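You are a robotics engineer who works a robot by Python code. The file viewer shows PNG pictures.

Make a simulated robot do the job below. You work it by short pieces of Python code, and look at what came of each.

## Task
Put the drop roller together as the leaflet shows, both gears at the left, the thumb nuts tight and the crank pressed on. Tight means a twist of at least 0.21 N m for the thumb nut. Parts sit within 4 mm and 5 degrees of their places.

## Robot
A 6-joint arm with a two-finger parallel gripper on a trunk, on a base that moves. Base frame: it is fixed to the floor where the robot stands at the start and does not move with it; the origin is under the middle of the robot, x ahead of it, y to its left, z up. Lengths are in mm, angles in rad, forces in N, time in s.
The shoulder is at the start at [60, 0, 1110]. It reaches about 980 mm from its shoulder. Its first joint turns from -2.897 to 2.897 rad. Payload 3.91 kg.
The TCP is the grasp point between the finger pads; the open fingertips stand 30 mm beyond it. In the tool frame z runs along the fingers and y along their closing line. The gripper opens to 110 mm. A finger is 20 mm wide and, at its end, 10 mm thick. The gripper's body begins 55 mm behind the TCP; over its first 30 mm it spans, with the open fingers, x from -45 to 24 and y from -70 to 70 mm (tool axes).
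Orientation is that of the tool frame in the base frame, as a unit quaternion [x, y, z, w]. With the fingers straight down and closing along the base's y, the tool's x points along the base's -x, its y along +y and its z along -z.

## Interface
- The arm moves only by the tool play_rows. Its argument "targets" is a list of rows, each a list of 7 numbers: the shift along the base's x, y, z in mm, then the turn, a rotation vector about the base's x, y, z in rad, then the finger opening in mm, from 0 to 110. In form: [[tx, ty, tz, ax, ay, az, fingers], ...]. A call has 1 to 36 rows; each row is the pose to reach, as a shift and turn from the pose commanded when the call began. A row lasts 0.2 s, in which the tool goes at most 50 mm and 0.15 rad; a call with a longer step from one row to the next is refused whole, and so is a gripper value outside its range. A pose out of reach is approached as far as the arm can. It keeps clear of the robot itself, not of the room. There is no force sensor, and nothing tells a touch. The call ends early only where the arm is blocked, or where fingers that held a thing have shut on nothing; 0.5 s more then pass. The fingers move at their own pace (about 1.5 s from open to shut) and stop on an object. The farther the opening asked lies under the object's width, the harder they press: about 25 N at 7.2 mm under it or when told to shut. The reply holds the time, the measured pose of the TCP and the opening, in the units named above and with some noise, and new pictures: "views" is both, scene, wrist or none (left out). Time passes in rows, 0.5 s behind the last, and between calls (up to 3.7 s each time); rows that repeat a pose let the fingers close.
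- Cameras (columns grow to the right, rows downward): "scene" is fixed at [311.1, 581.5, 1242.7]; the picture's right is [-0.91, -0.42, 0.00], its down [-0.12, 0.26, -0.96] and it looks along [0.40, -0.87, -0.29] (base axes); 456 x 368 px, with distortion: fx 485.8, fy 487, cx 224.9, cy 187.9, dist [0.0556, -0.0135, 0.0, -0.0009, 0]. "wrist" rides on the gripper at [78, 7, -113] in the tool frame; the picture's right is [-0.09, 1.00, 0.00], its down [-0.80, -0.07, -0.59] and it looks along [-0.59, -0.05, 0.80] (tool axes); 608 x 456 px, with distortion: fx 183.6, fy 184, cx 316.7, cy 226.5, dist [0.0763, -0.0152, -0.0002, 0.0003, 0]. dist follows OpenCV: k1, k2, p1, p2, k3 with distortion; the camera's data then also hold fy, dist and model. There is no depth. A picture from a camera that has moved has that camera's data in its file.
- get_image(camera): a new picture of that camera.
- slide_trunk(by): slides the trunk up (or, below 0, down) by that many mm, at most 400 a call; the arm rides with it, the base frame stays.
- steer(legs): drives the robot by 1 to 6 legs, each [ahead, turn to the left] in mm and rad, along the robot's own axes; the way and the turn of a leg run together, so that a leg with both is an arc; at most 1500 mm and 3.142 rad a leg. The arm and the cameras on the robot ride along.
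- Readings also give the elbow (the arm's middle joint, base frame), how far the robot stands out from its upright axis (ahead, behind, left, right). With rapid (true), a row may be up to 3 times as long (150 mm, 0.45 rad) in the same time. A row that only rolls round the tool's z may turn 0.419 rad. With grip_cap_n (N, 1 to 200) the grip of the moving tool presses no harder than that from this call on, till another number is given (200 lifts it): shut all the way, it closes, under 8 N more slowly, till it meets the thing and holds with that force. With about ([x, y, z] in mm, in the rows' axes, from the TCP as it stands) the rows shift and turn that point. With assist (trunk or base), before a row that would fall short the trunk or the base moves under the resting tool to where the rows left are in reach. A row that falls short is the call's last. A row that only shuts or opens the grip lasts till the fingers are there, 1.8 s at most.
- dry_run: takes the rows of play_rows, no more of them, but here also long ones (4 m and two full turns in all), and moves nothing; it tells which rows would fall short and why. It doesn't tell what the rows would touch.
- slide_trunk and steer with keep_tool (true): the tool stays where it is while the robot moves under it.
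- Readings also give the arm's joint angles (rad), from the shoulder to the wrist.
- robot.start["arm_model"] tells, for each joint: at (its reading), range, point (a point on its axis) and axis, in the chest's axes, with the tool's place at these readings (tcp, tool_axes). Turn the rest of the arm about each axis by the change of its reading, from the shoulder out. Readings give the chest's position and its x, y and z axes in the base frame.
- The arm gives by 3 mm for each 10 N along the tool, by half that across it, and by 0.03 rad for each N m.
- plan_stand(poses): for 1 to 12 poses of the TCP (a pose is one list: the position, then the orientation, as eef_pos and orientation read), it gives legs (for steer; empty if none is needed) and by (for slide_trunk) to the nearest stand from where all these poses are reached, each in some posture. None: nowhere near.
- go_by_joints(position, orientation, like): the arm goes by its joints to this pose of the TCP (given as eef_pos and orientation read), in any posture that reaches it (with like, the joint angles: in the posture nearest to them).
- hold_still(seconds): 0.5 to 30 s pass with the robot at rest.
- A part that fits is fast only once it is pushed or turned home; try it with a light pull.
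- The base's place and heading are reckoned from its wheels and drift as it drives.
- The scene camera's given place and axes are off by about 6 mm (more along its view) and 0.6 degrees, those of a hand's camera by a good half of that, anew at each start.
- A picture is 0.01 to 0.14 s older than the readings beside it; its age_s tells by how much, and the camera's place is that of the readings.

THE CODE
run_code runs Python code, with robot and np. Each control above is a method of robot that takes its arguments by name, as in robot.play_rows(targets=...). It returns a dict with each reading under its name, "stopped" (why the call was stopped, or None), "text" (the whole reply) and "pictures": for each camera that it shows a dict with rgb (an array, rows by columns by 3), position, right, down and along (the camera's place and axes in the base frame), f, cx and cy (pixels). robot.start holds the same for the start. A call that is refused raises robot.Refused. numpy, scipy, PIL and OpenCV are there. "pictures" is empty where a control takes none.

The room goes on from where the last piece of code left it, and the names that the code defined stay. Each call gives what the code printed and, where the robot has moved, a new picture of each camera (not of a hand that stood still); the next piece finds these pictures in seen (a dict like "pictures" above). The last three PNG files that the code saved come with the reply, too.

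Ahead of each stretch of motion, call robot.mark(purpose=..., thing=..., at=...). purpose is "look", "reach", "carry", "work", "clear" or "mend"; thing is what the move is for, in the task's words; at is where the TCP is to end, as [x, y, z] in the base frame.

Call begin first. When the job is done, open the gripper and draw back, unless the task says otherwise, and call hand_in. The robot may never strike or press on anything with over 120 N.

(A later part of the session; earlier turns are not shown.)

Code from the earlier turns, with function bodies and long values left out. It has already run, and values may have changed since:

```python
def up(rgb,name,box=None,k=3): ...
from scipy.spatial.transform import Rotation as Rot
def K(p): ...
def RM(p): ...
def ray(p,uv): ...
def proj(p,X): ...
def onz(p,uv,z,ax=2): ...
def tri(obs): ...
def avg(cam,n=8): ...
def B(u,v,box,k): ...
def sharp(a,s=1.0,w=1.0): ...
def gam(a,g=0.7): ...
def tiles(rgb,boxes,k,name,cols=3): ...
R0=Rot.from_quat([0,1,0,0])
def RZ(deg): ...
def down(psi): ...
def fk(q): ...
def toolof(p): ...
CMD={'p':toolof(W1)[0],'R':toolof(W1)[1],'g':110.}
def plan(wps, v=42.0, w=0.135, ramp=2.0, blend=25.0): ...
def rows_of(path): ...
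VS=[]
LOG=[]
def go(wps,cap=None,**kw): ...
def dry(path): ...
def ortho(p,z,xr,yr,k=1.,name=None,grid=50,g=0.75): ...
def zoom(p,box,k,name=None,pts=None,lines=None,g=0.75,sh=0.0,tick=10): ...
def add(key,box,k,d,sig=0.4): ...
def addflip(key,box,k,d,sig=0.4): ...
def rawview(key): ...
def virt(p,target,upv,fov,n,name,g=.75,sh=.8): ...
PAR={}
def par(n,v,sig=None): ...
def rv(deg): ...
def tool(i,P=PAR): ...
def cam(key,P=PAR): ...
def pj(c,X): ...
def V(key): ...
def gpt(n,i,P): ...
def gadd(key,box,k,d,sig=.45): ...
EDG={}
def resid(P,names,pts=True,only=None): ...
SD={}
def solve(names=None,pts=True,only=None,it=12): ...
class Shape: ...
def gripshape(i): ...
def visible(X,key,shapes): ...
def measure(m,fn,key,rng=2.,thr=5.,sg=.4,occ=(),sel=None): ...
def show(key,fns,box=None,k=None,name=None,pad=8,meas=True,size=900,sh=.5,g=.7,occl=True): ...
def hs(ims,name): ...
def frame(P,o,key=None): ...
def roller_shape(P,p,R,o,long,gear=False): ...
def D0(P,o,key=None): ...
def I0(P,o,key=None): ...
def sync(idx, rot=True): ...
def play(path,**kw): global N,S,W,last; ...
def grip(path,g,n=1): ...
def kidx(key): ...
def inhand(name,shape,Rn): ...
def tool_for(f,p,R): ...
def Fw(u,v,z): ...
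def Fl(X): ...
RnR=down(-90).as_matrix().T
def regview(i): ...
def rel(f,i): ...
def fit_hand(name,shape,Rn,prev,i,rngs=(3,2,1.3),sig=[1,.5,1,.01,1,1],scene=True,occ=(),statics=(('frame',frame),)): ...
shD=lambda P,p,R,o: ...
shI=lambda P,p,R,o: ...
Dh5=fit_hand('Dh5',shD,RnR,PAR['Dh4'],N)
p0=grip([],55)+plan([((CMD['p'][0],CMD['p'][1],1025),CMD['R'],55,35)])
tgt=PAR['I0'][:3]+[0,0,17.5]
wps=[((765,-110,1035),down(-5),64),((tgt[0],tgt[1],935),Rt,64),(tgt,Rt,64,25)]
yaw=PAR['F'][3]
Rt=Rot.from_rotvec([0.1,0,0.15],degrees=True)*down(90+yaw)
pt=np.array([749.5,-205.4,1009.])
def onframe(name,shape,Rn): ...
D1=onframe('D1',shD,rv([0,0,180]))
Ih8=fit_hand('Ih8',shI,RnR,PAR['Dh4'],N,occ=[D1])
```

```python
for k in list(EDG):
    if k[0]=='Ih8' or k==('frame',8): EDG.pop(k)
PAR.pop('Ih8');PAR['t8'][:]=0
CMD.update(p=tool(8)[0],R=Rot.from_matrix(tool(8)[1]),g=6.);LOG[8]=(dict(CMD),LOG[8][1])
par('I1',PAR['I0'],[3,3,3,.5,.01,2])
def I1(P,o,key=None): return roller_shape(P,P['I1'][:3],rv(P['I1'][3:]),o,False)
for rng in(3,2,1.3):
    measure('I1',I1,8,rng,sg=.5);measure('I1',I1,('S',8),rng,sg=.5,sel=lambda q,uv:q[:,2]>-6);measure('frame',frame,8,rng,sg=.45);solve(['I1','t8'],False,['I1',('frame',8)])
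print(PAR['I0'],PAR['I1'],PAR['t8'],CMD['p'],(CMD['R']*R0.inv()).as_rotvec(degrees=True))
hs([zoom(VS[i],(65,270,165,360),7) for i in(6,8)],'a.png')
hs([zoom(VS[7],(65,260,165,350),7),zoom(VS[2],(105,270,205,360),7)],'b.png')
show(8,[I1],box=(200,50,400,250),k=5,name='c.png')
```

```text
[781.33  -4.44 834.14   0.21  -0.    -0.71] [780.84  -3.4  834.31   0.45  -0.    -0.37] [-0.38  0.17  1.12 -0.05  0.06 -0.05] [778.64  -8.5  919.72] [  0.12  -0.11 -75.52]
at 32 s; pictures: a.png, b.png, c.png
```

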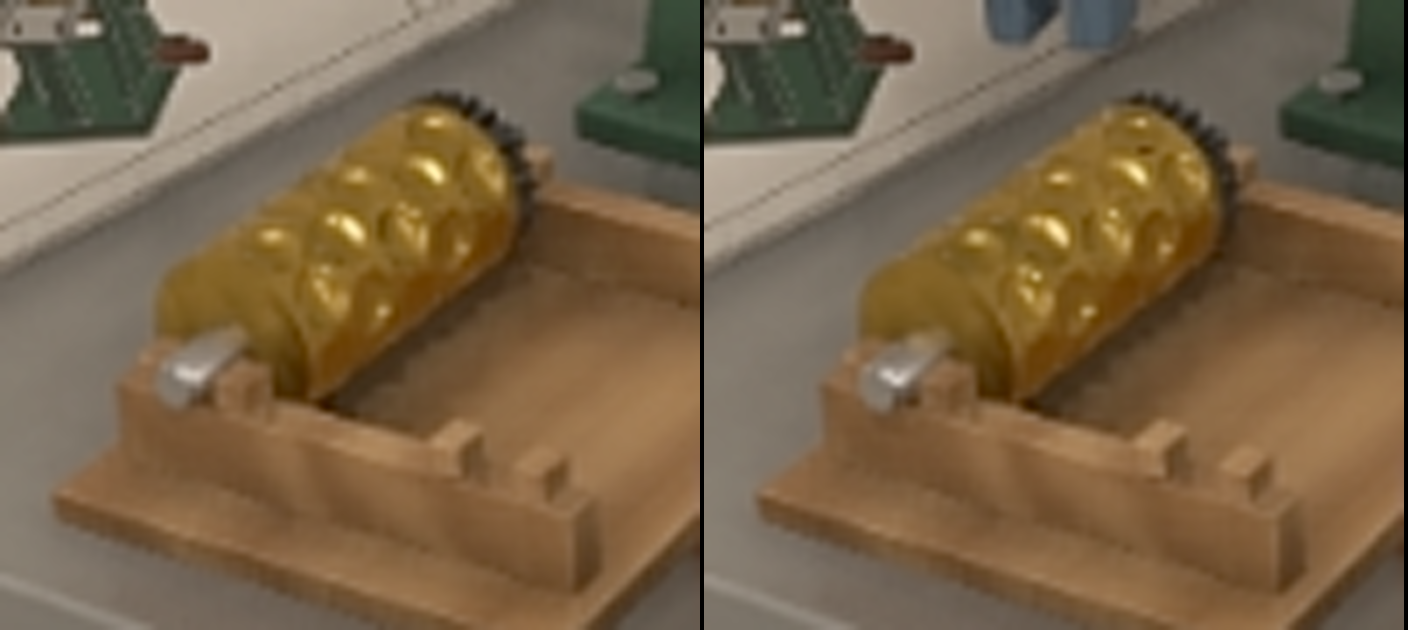

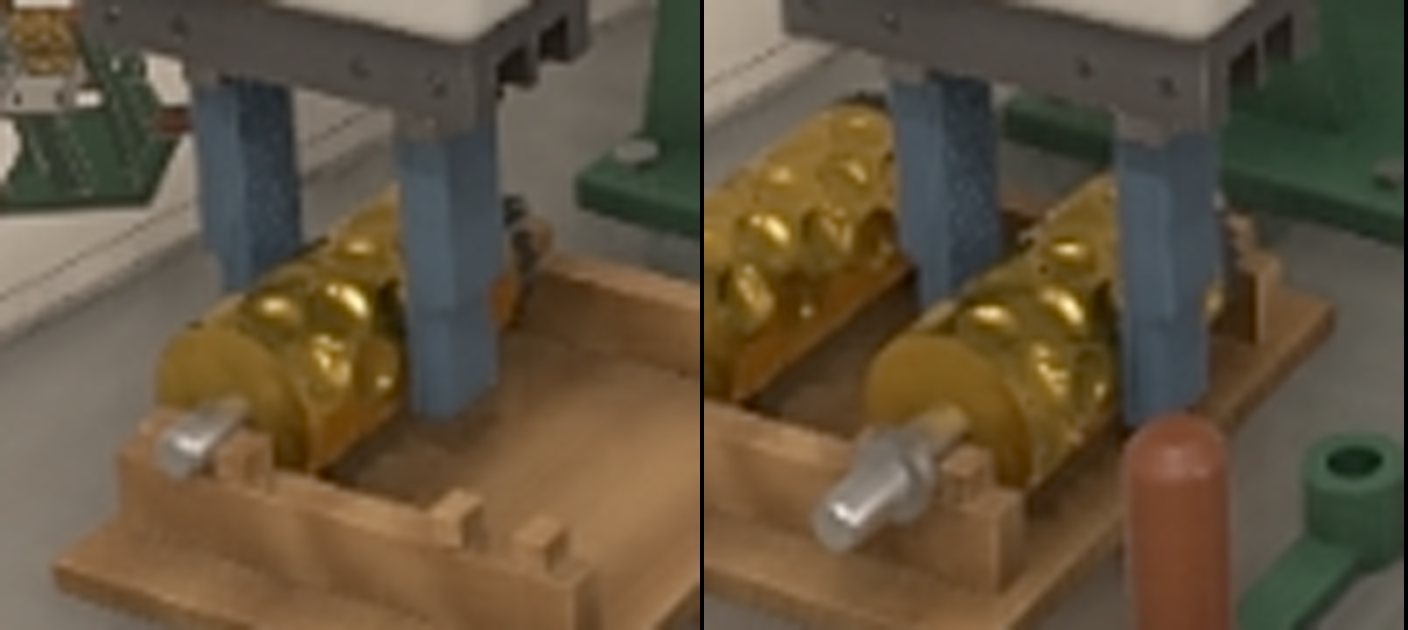

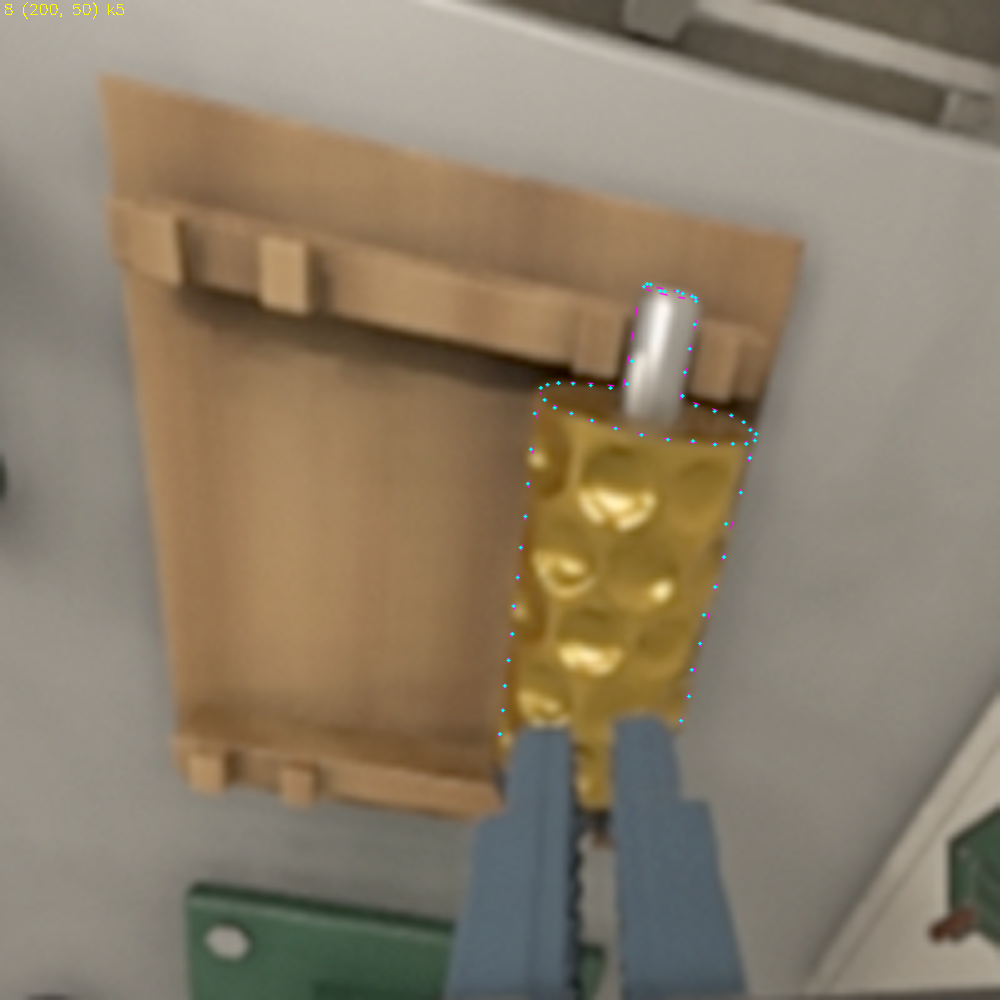

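```python
_play1=play
def play(path,**kw):
    r=_play1(path,**kw)
    if r['stopped']:
        CMD.update(p=tool(N)[0],R=Rot.from_matrix(tool(N)[1]));LOG[N]=(dict(CMD),LOG[N][1]);raise RuntimeError('stopped: '+r['stopped'])
    return r
tgt=PAR['I1'][:3]+[0.3,0,7];Rt=down(-90.6)
robot.mark(purpose="mend",thing="upper roller, which slid out of the fingers",at=tgt.round(0).tolist())
play(grip(plan([((tgt[0],tgt[1],895),Rt,62,7),(tgt,Rt,62,20)]),0))
Ih9=fit_hand('Ih9',shI,RnR,[0,0,6,0,0,0],N,statics=(),sig=[2,.5,2,.01,1,1])
go([(tgt+[0,0,14],Rt,0,4)])
Ih10=fit_hand('Ih10',shI,RnR,PAR['Ih9'],N,statics=(),sig=[2,.5,3,.01,2,1])
hs([show(N-1,[Ih9],box=(265,95,385,260),k=5),show(N,[Ih10],box=(265,95,385,260),k=5)],'a.png')
hs([zoom(VS[i],(65,270,165,360),7) for i in(N-1,N)],'b.png')
```

```text
view 9 rows 10 t 34.9 stopped None open 43.6 q [0.003, 0.92, 0.0, 1.588, 0.0, 0.632, 1.578] trunk 75.0
 cmd [781.14  -3.4  841.31] err [-0.4  -0.03  0.23] fk err [-0.91  0.41  0.65] rot err [-0.01 -0.07 -0.01]
Ih9 (np.float64(0.6651213502424903), 113) [ 0.04 -0.06  7.2   0.    0.38 -0.09] sd [0.12 0.12 0.45 0.01 0.26 0.17] t [-0.08 -0.03 -0.15  0.02 -0.    0.01]
 in frame [  21.83  203.12 -130.46] [ 2.23 -0.05  0.4 ]
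view 10 rows 6 t 37.0 stopped None open 43.6 q [0.002, 0.894, 0.0, 1.592, 0.0, 0.656, 1.58] trunk 75.0
 cmd [781.14  -3.4  855.31] err [0.05 0.77 0.67] fk err [-0.94  1.01  1.  ] rot err [ 0.03  0.05 -0.03]
Ih10 (np.float64(0.7373002641805261), 125) [-0.01  0.09  8.13  0.    1.02 -0.03] sd [0.13 0.11 0.45 0.01 0.24 0.15] t [-0.19  0.02 -0.22  0.03 -0.    0.01]
 in frame [  22.28  203.96 -117.02] [2.15 0.09 1.08]
at 37 s; pictures: scene, wrist, a.png, b.png
```

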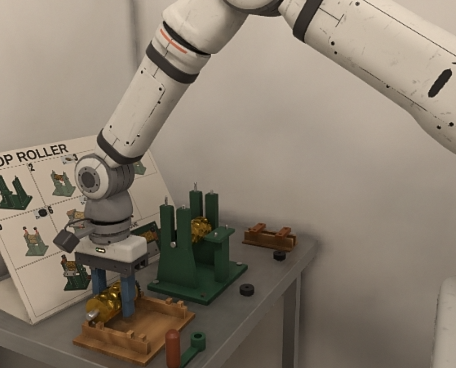

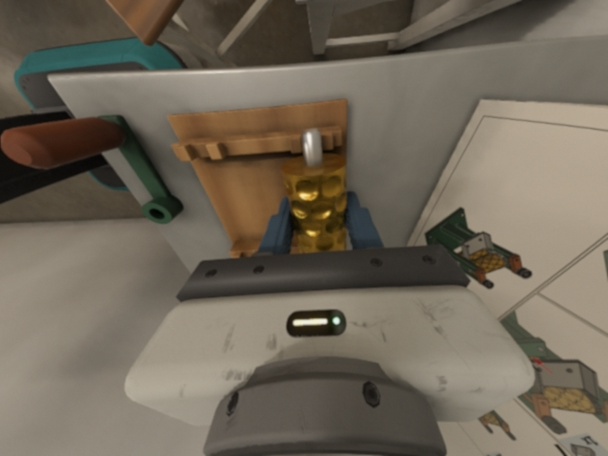

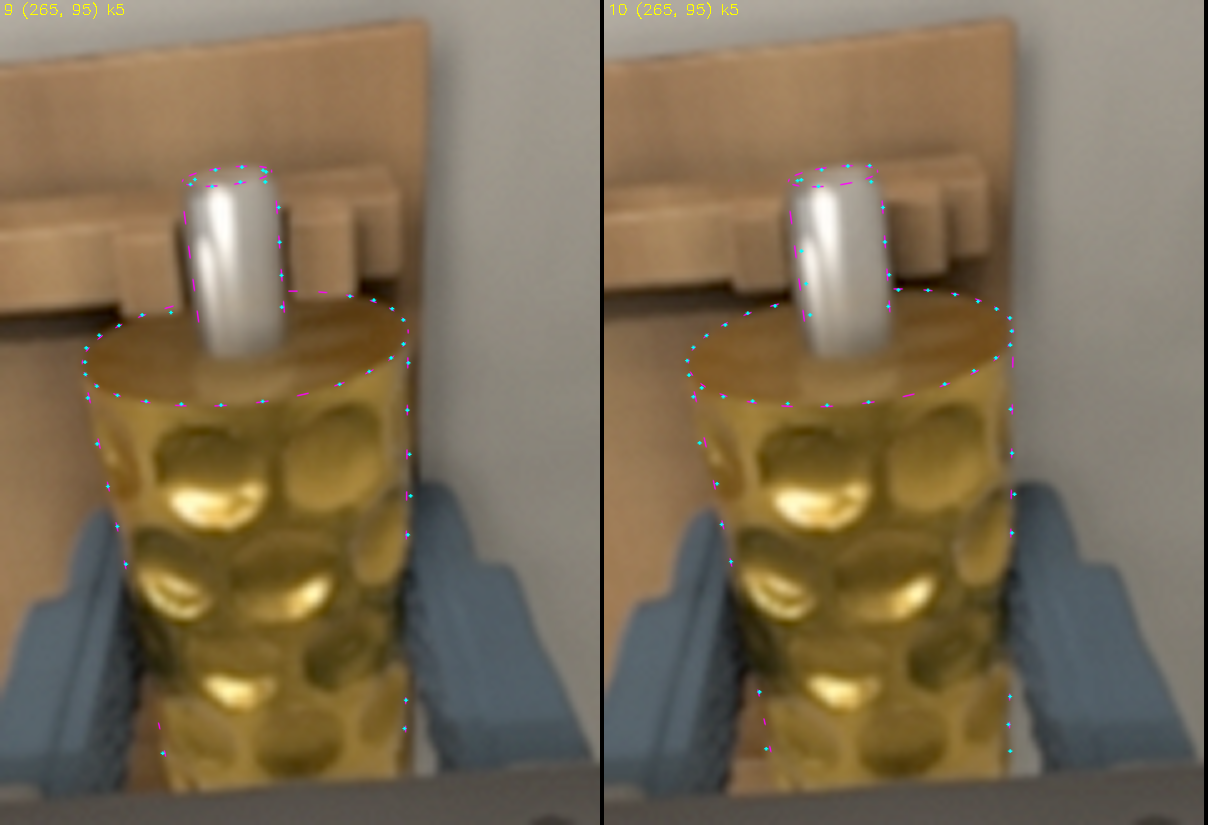

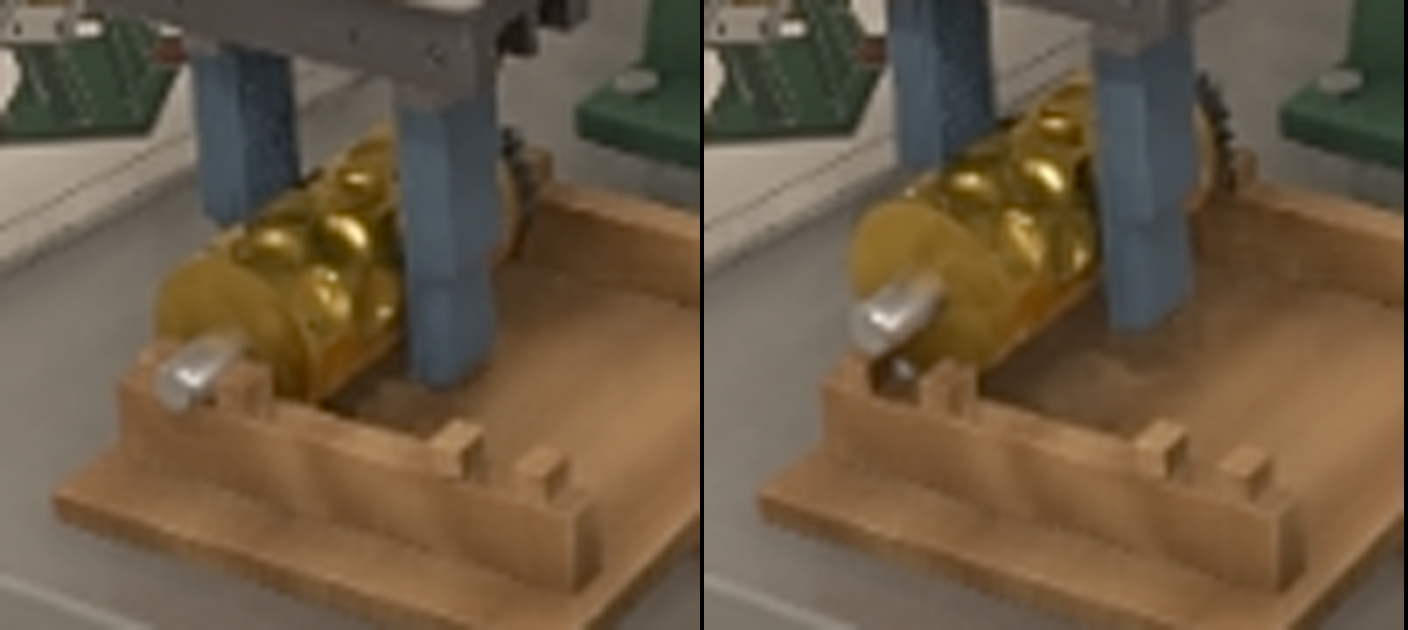

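```python
yaw=PAR['F'][3];Rt=Rot.from_rotvec([0.6,0,0.15],degrees=True)*down(90+yaw);pt=np.array([749.4,-205.0,999.])
robot.mark(purpose="carry",thing="upper roller",at=[749,-205,947])
go([(CMD['p']+[0,0,25],CMD['R'],0,16),((778,-12,950),down(-55),0,22),((765,-70,1035),down(5),0,25),((pt[0],pt[1],1035),Rt,0,25),(pt,Rt,0,14)],w=.14,blend=18,ramp=3)
Ih11=fit_hand('Ih11',shI,RnR,PAR['Ih10'],N,occ=[D1],sig=[2,.5,3,.01,2,1])
hs([show(N,[Ih11,frame,D1],box=(265,65,415,215),k=6),show(('S',N),[Ih11,frame,D1],box=(150,160,240,260),k=8)],'a.png')
```

```text
view 11 rows 30 t 43.2 stopped None open 43.6 q [0.353, 0.67, 0.0, 1.552, 0.016, 0.922, -1.885] trunk 75.0
 cmd [ 749.4 -205.   999. ] err [-0.31 -0.15  1.48] fk err [-1.21  0.65  2.35] rot err [ 0.15 -0.14 -0.14]
Ih11 (np.float64(0.6888114681359986), 187) [-0.24  0.02  7.77  0.    0.17 -0.24] sd [0.12 0.12 0.29 0.01 0.21 0.16] t [-0.06  0.89 -0.6   0.04  0.07 -0.03]
 in frame [-0.11  1.36 27.46] [-179.78   -0.03    0.62]
at 43 s; pictures: scene, wrist, a.png
```

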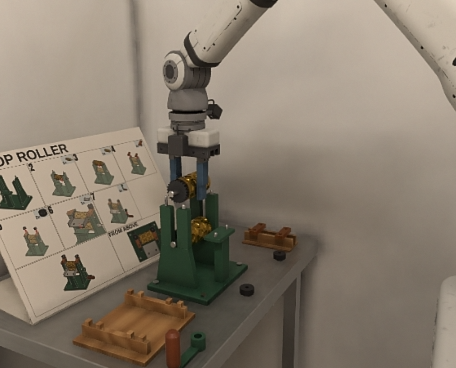

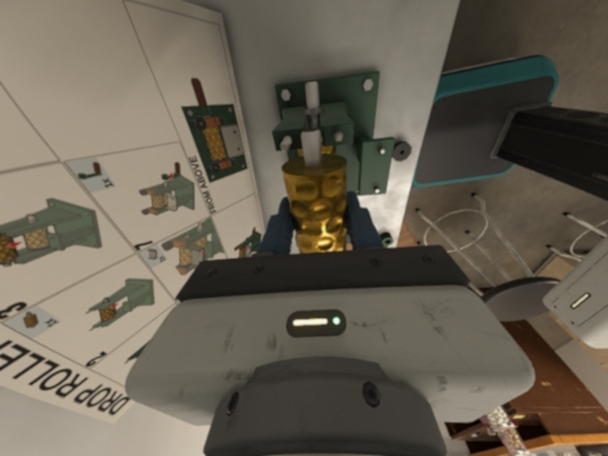

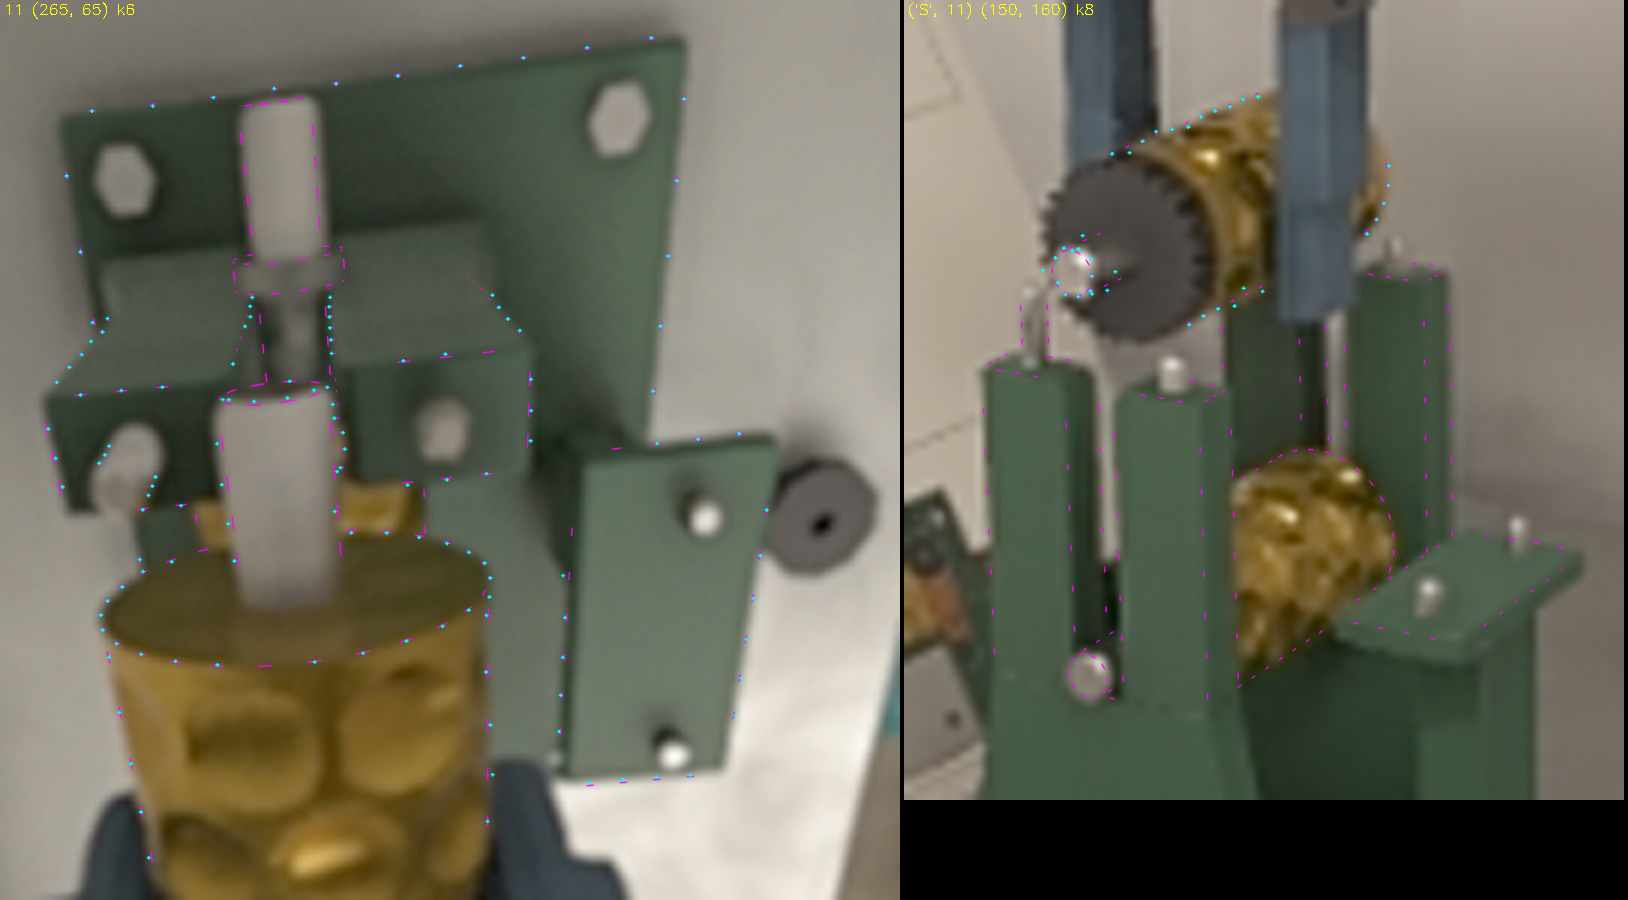

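```python
Rt=Rot.from_rotvec([-0.6,0,-0.1],degrees=True)*CMD['R'];p=CMD['p']+[0,-1.2,0]
go([(p+[0,0,-2.5],Rt,0,3),(p+[0,0,-28],Rt,0,8),(p+[0,0,-54],Rt,0,8)],blend=1)
Ih12=fit_hand('Ih12',shI,RnR,PAR['Ih11'],N,occ=[D1],sig=[2,.5,3,.01,2,1])
hs([show(N,[Ih12,frame,D1],box=(245,55,415,225),k=5),show(('S',N),[Ih12,frame,D1],box=(150,160,240,260),k=8)],'a.png')
```

```text
view 12 rows 10 t 45.5 stopped None open 43.6 q [0.349, 0.749, 0.0, 1.576, 0.002, 0.82, -1.873] trunk 75.0
 cmd [ 749.4 -206.2  945. ] err [-0.4   0.66  1.28] fk err [-1.05  1.86  1.92] rot err [ 0.11  0.12 -0.09]
Ih12 (np.float64(0.7096929600019056), 163) [-0.06  0.08  7.72  0.    0.45 -0.35] sd [0.15 0.12 0.29 0.01 0.29 0.17] t [-0.14  1.12  0.28  0.02  0.1  -0.11]
 in frame [ -0.37   0.92 -25.8 ] [-179.79    0.23   -0.33]
at 46 s; pictures: scene, wrist, a.png
```

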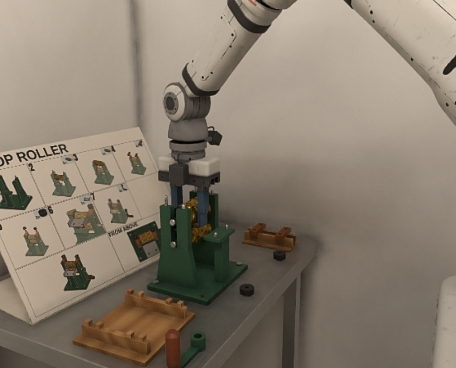

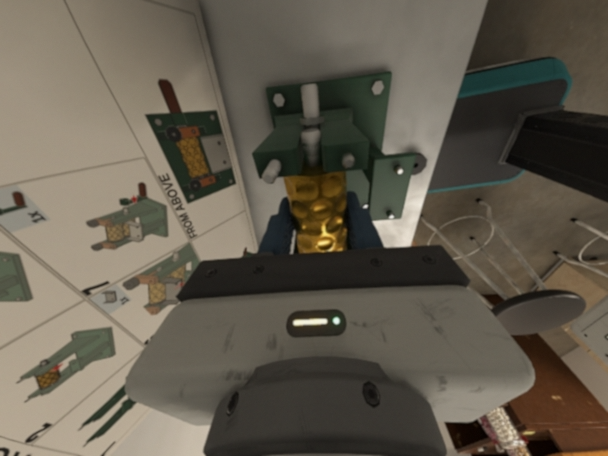

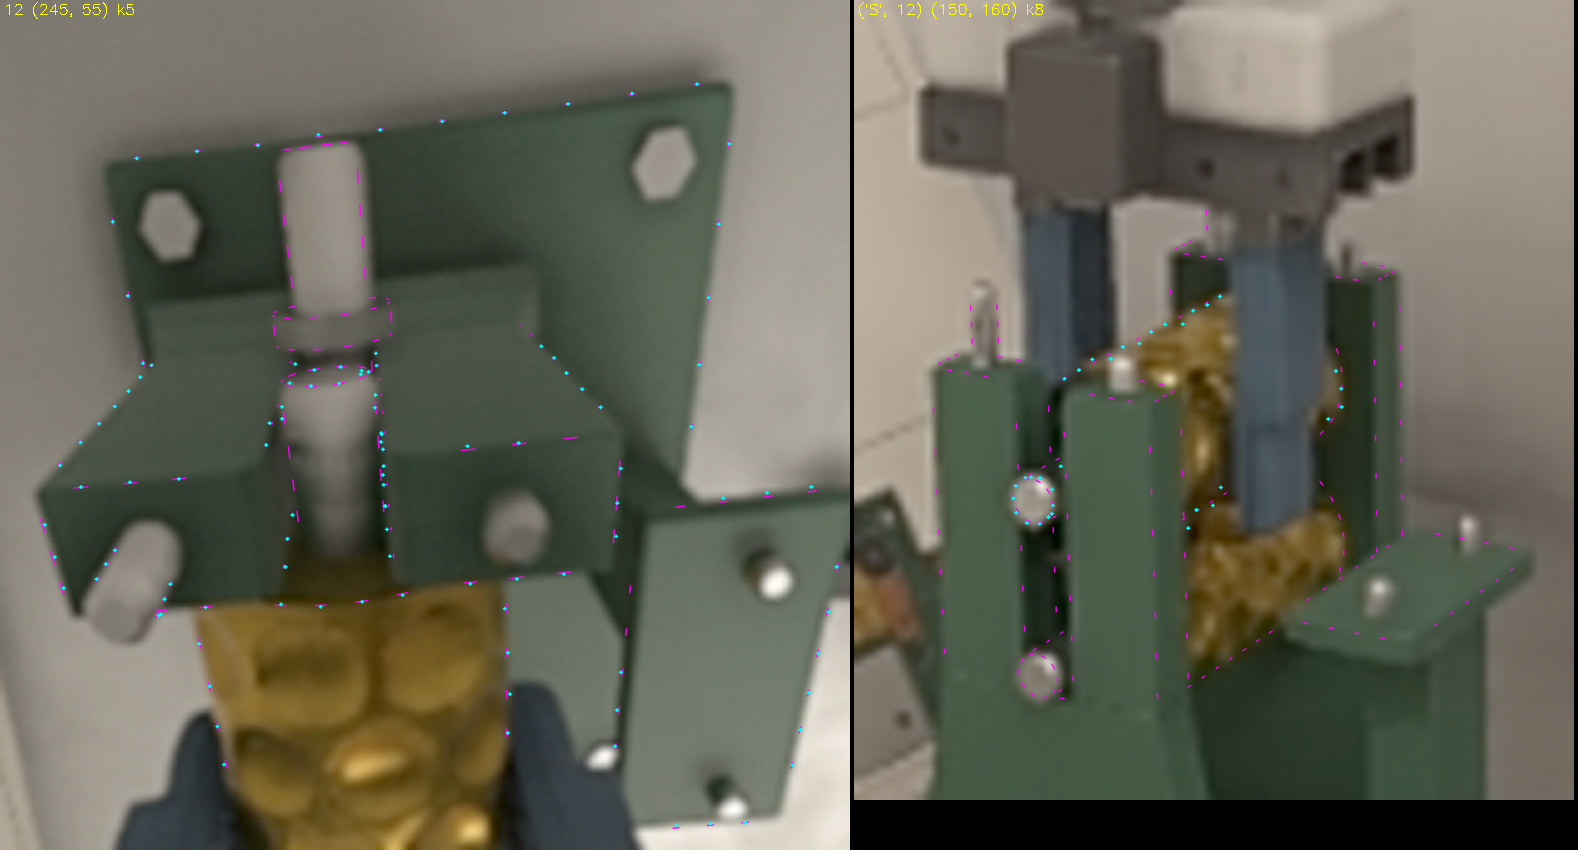

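```python
hs([ortho(V('W1'),0,(0,1000),(-700,-300),1.,grid=50),ortho(V(0),0,(0,1000),(-700,-300),1.,grid=50),ortho(V(1),0,(0,1000),(-700,-300),1.,grid=50)],'a.png')
hs([ortho(V('W1'),800,(550,850),(-560,-380),3.,grid=20),ortho(V(0),800,(550,850),(-560,-380),3.,grid=20),ortho(V('S'),800,(550,850),(-560,-380),3.,grid=20)],'b.png')
ims=[]
for i in(1,12):
    p,R=tool(i);wc=p-205*R[:,2];uv=pj(cam('S'),wc)[0];d=(wc-cam('S')[0])@cam('S')[1][:,2];print(uv,d/486)
    ims.append(zoom(VS[i],(int(uv[0])-50,int(uv[1])-50,int(uv[0])+60,int(uv[1])+100),6,pts=[uv]))
hs(ims,'c.png')
for n in('capAL','capAR','capBL','capBR'):print(PAR['p_'+n])
```

```text
[140.66 129.8 ] 1.4184646102190361
[186.27 100.33] 1.812852237931669
[ 700.43 -418.62  833.78]
[ 698.74 -455.23  835.43]
[ 635.77 -414.92  835.74]
[ 634.79 -455.11  834.62]
at 46 s; pictures: a.png, b.png, c.png
```

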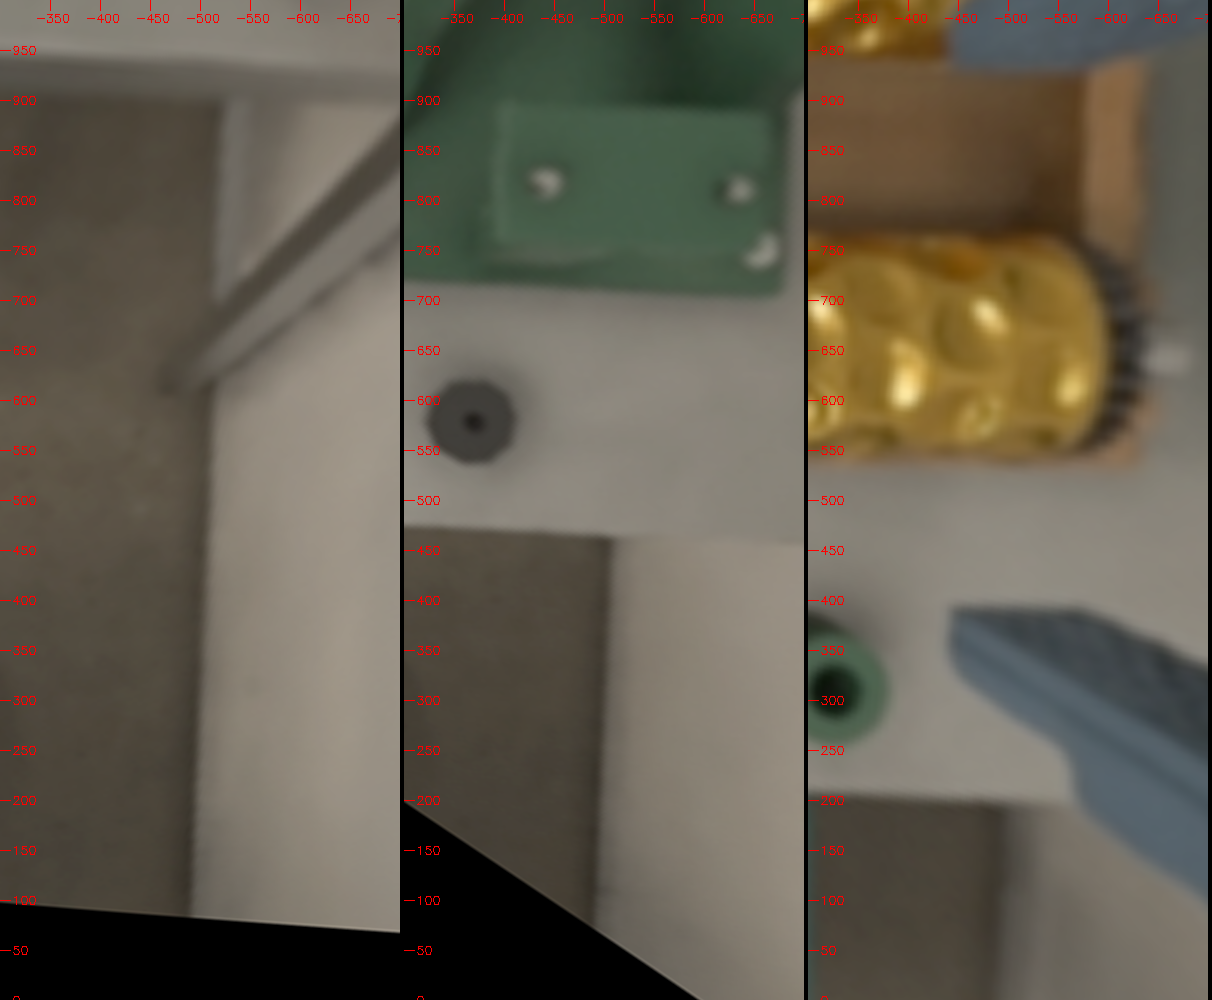

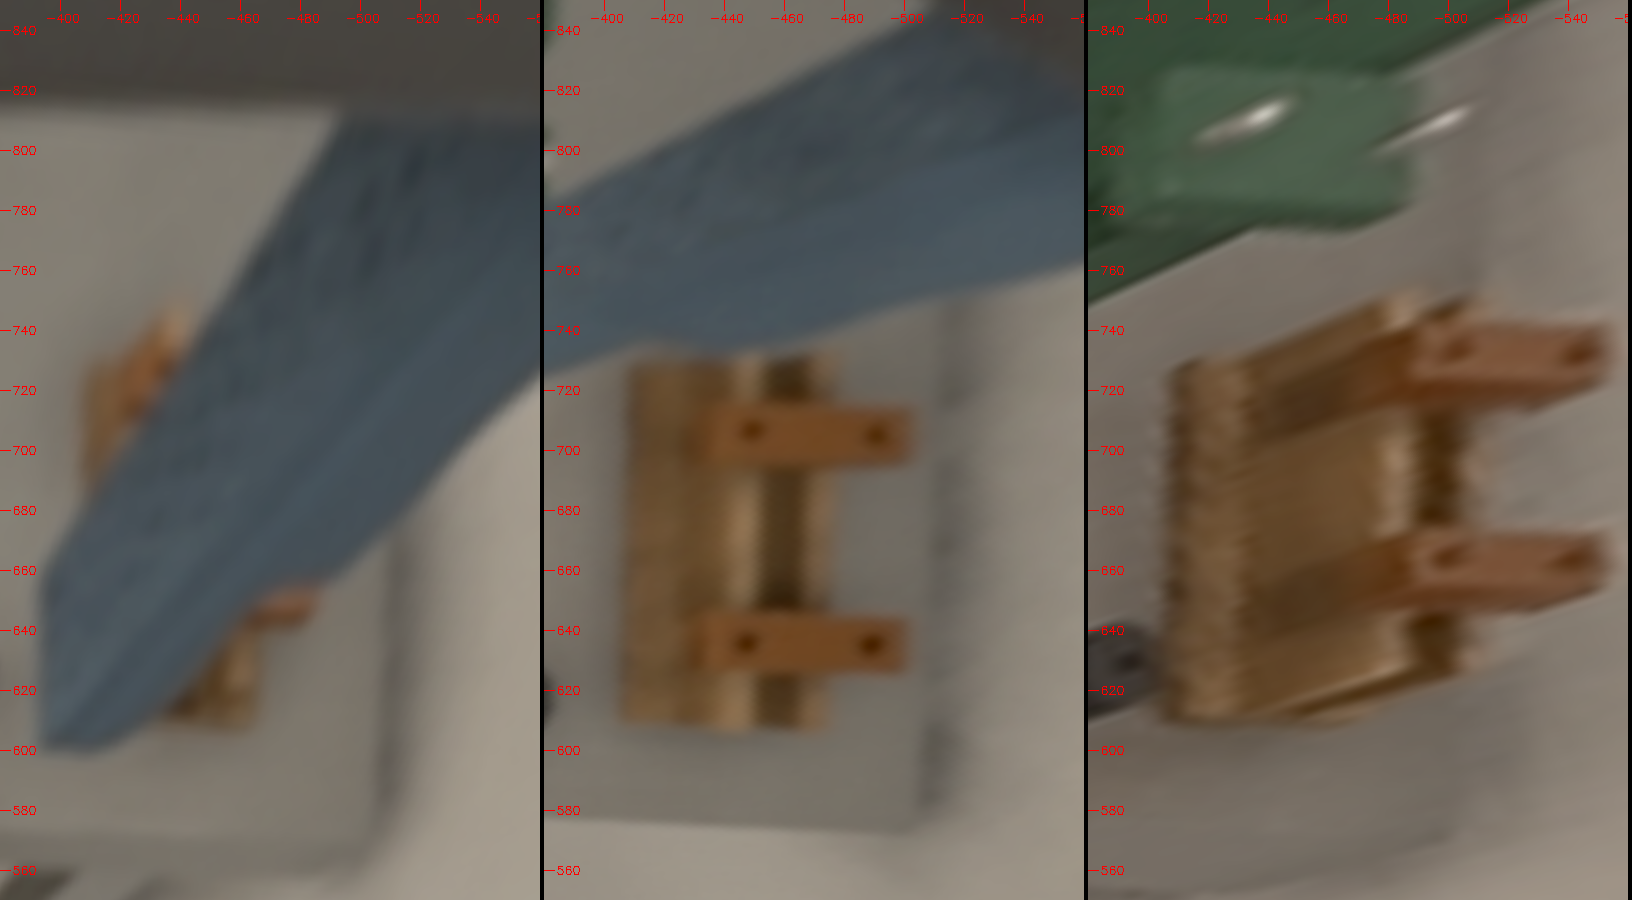

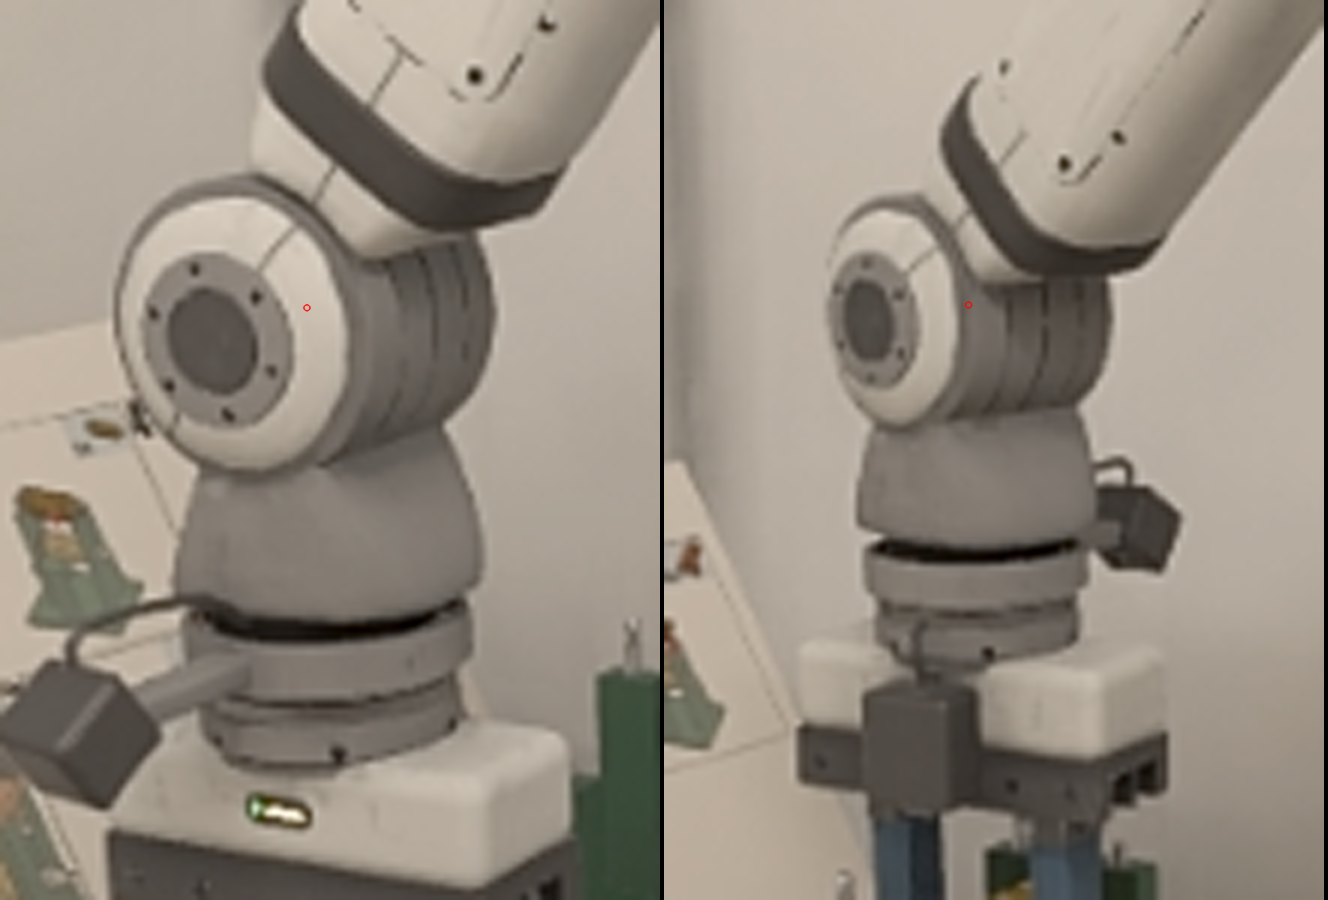

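```python
robot.mark(purpose="clear",thing="upper roller",at=[749,-206,1025])
play(grip([],55)+plan([((CMD['p'][0],CMD['p'][1],1025),CMD['R'],55,35)]))
robot.mark(purpose="reach",thing="first bearing cap",at=[699,-437,857])
go([((725,-320,1030),down(-5),40),((699,-436,912),down(-91.5),40)],w=.145)
zoom(W,(200,60,520,260),4,'a.png',sh=.7)
```

```text
view 13 rows 6 t 48.2 stopped None open 54.5 q [0.351, 0.642, 0.0, 1.525, 0.0, 0.977, -1.874] trunk 75.0
 cmd [ 749.4 -206.2 1025. ] err [ 0.78 -1.01  0.99] fk err [ 0.13 -0.16  1.73] rot err [ 0.07  0.15 -0.07]
view 14 rows 24 t 53.2 stopped None open 39.9 q [0.707, 0.962, 0.0, 1.246, 0.0, 0.932, 0.894] trunk 75.0
 cmd [ 699. -436.  912.] err [ 0.02 -0.38  1.59] fk err [-0.37 -0.34  1.5 ] rot err [-0.07 -0.08 -0.22]
at 53 s; pictures: scene, wrist, a.png
```

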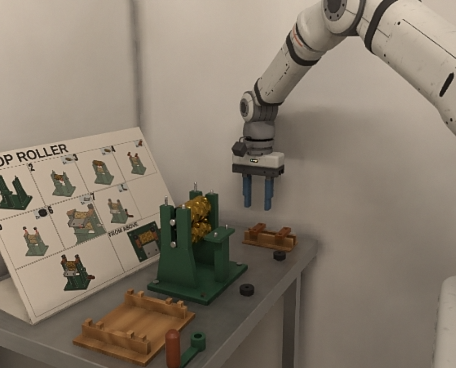

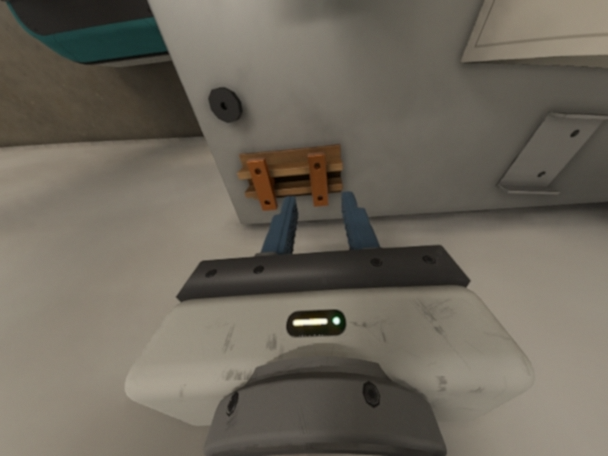

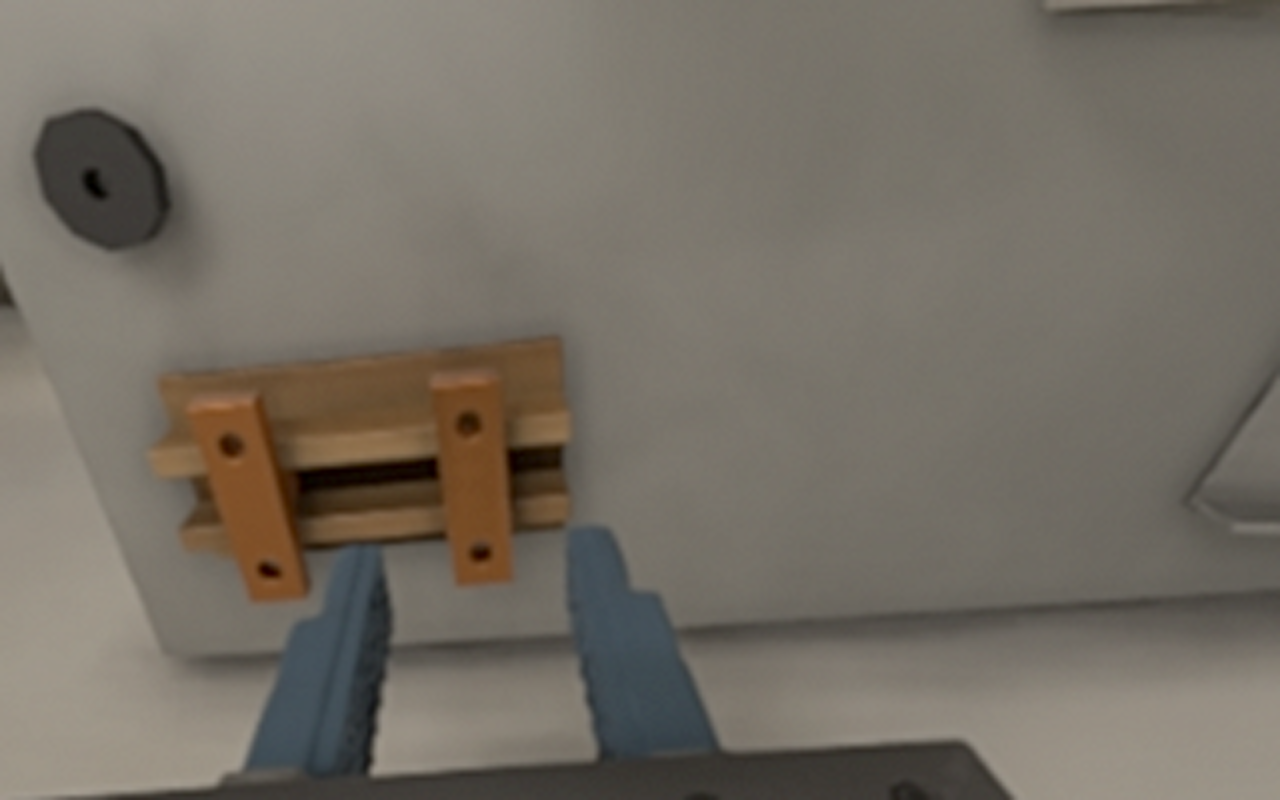

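```python
add(14,(200,60),4,dict(nut2=(95,184),capAL=(468,424),capAR=(480,553),capBL=(231,444),capBR=(268,571)))
add(6,(265,65),6,dict(nut1=(785,512),bNR=(589,138),tpL=(641,715),tpR=(663,495),pinR=(424,408)))
add(3,(265,65),8,dict(nut1=(1076,711),bNR=(807,195),tpL=(882,1000),tpR=(915,695)))
par('Cd',[29.5,8,8.5,18.8,3.3],[2,1,1.5,.5,.5]);par('Ct',[5.5,6,19],[1,1,3])
def shC(P,p,R,o):
    s=Shape(p,R,o);hl,hw,t,hu,hr=P['Cd'];a,b,c=P['Ct']
    s.box(-hl,hl,-hw,hw,-t,0);s.rect(-hl,hl,-hw,hw,0,10,4,.12);s.rect(-hl,hl,-hw,hw,-t,8,4,.15)
    for j in(-1,1):
        s.circ((j*hu,0,0),2,hr,10)
        for k in(-1,1): s.seg((j*hl,k*hw,0),(j*hl,k*hw,-t),2,.3);s.seg((j*a,k*b,-t),(j*a,k*b,-t-c),4,.2)
    s.box(-a,a,-b,b,-t-c,-t);s.rect(-a,a,-b,b,-t-c,2,2,.3)
    return s.out()
def free(name,shape):
    def f(P,o,key=None): return shape(P,P[name][:3],rv(P[name][3:]),o)
    return f
print(solve(['t14','t6','t3']+[n for n in PAR if n[:2]=='p_'],True,[('frame',6),('frame',3)]))
for c in'AB':
    a,b=PAR['p_cap%sL'%c],PAR['p_cap%sR'%c];print(a,b,np.linalg.norm(a-b))
    par('C'+c,[*(a+b)/2,0,0,np.degrees(np.arctan2(*(a-b)[1::-1]))],[3,3,3,.01,.01,3])
CA=free('CA',shC);CB=free('CB',shC)
for rng in(2,1.3):
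    for k in(0,14,'S'):
        sel=lambda q,uv:(q[:,2]>-1)|((q[:,2]>-12)&(np.abs(q[:,0])>17))
        measure('CA',CA,k,rng,sg=.5,sel=sel);measure('CB',CB,k,rng,sg=.5,sel=sel)
    print(solve(['CA','CB','Cd','t14'],True,['CA','CB']))
print(solve(it=5))
for n in['he','sc','F','Fc','Fs','Fp','CA','CB','Cd','t14','p_nut1','p_nut2']: print(n,PAR[n],SD[n])
hs([show(14,[CA,CB],size=800),show('S',[CA,CB],size=800)],'a.png')
ortho(V(14),801,(820,1120),(-560,-330),4.,'b.png',grid=20)
```

```text
(np.float64(0.5109543657989124), 542)
[ 699.82 -418.67  834.02] [ 698.76 -456.23  835.  ] 37.583795272883
[ 636.13 -416.39  834.8 ] [ 634.77 -454.92  834.71] 38.555172401809926
(np.float64(0.5853819921309054), 588)
(np.float64(0.5134002378120068), 581)
(np.float64(0.6468200339942366), 3289)
he [ 4.95 -1.42 -4.13  0.06 -0.22  0.19] [0.28 0.14 0.42 0.04 0.05 0.07]
sc [ -4.22 -11.23   5.16  -0.18  -0.52   0.45] [1.34 1.17 1.37 0.07 0.08 0.08]
F [ 749.07 -205.32  964.54   -2.69] [0.21 0.23 0.42 0.08]
Fc [44.98 58.34  6.41 29.54 75.88] [0.11 0.11 0.04 0.07 0.41]
Fs [ 18.88   3.06  20.     7.   -67.3   22.2 ] [0.08 0.04 1.   1.   1.   1.  ]
Fp [-81.37 -46.74  32.2  -57.79] [0.18 0.14 0.1  0.24]
CA [ 699.67 -437.18  834.86   -0.      0.     88.67] [0.43 0.6  0.65 0.01 0.01 0.28]
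CB [ 636.04 -435.54  834.8     0.      0.     88.65] [0.45 0.57 0.58 0.01 0.01 0.27]
Cd [29.39  8.89  9.24 18.92  3.08] [0.17 0.07 0.39 0.13 0.08]
t14 [ 0.61  0.8  -0.2   0.01 -0.01 -0.01] [0.45 0.53 0.53 0.09 0.09 0.08]
p_nut1 [ 621.46 -185.69  815.97] [0.45 0.44 0.77]
p_nut2 [ 617.76 -359.26  815.34] [0.52 0.53 0.86]
at 53 s; pictures: a.png, b.png
```

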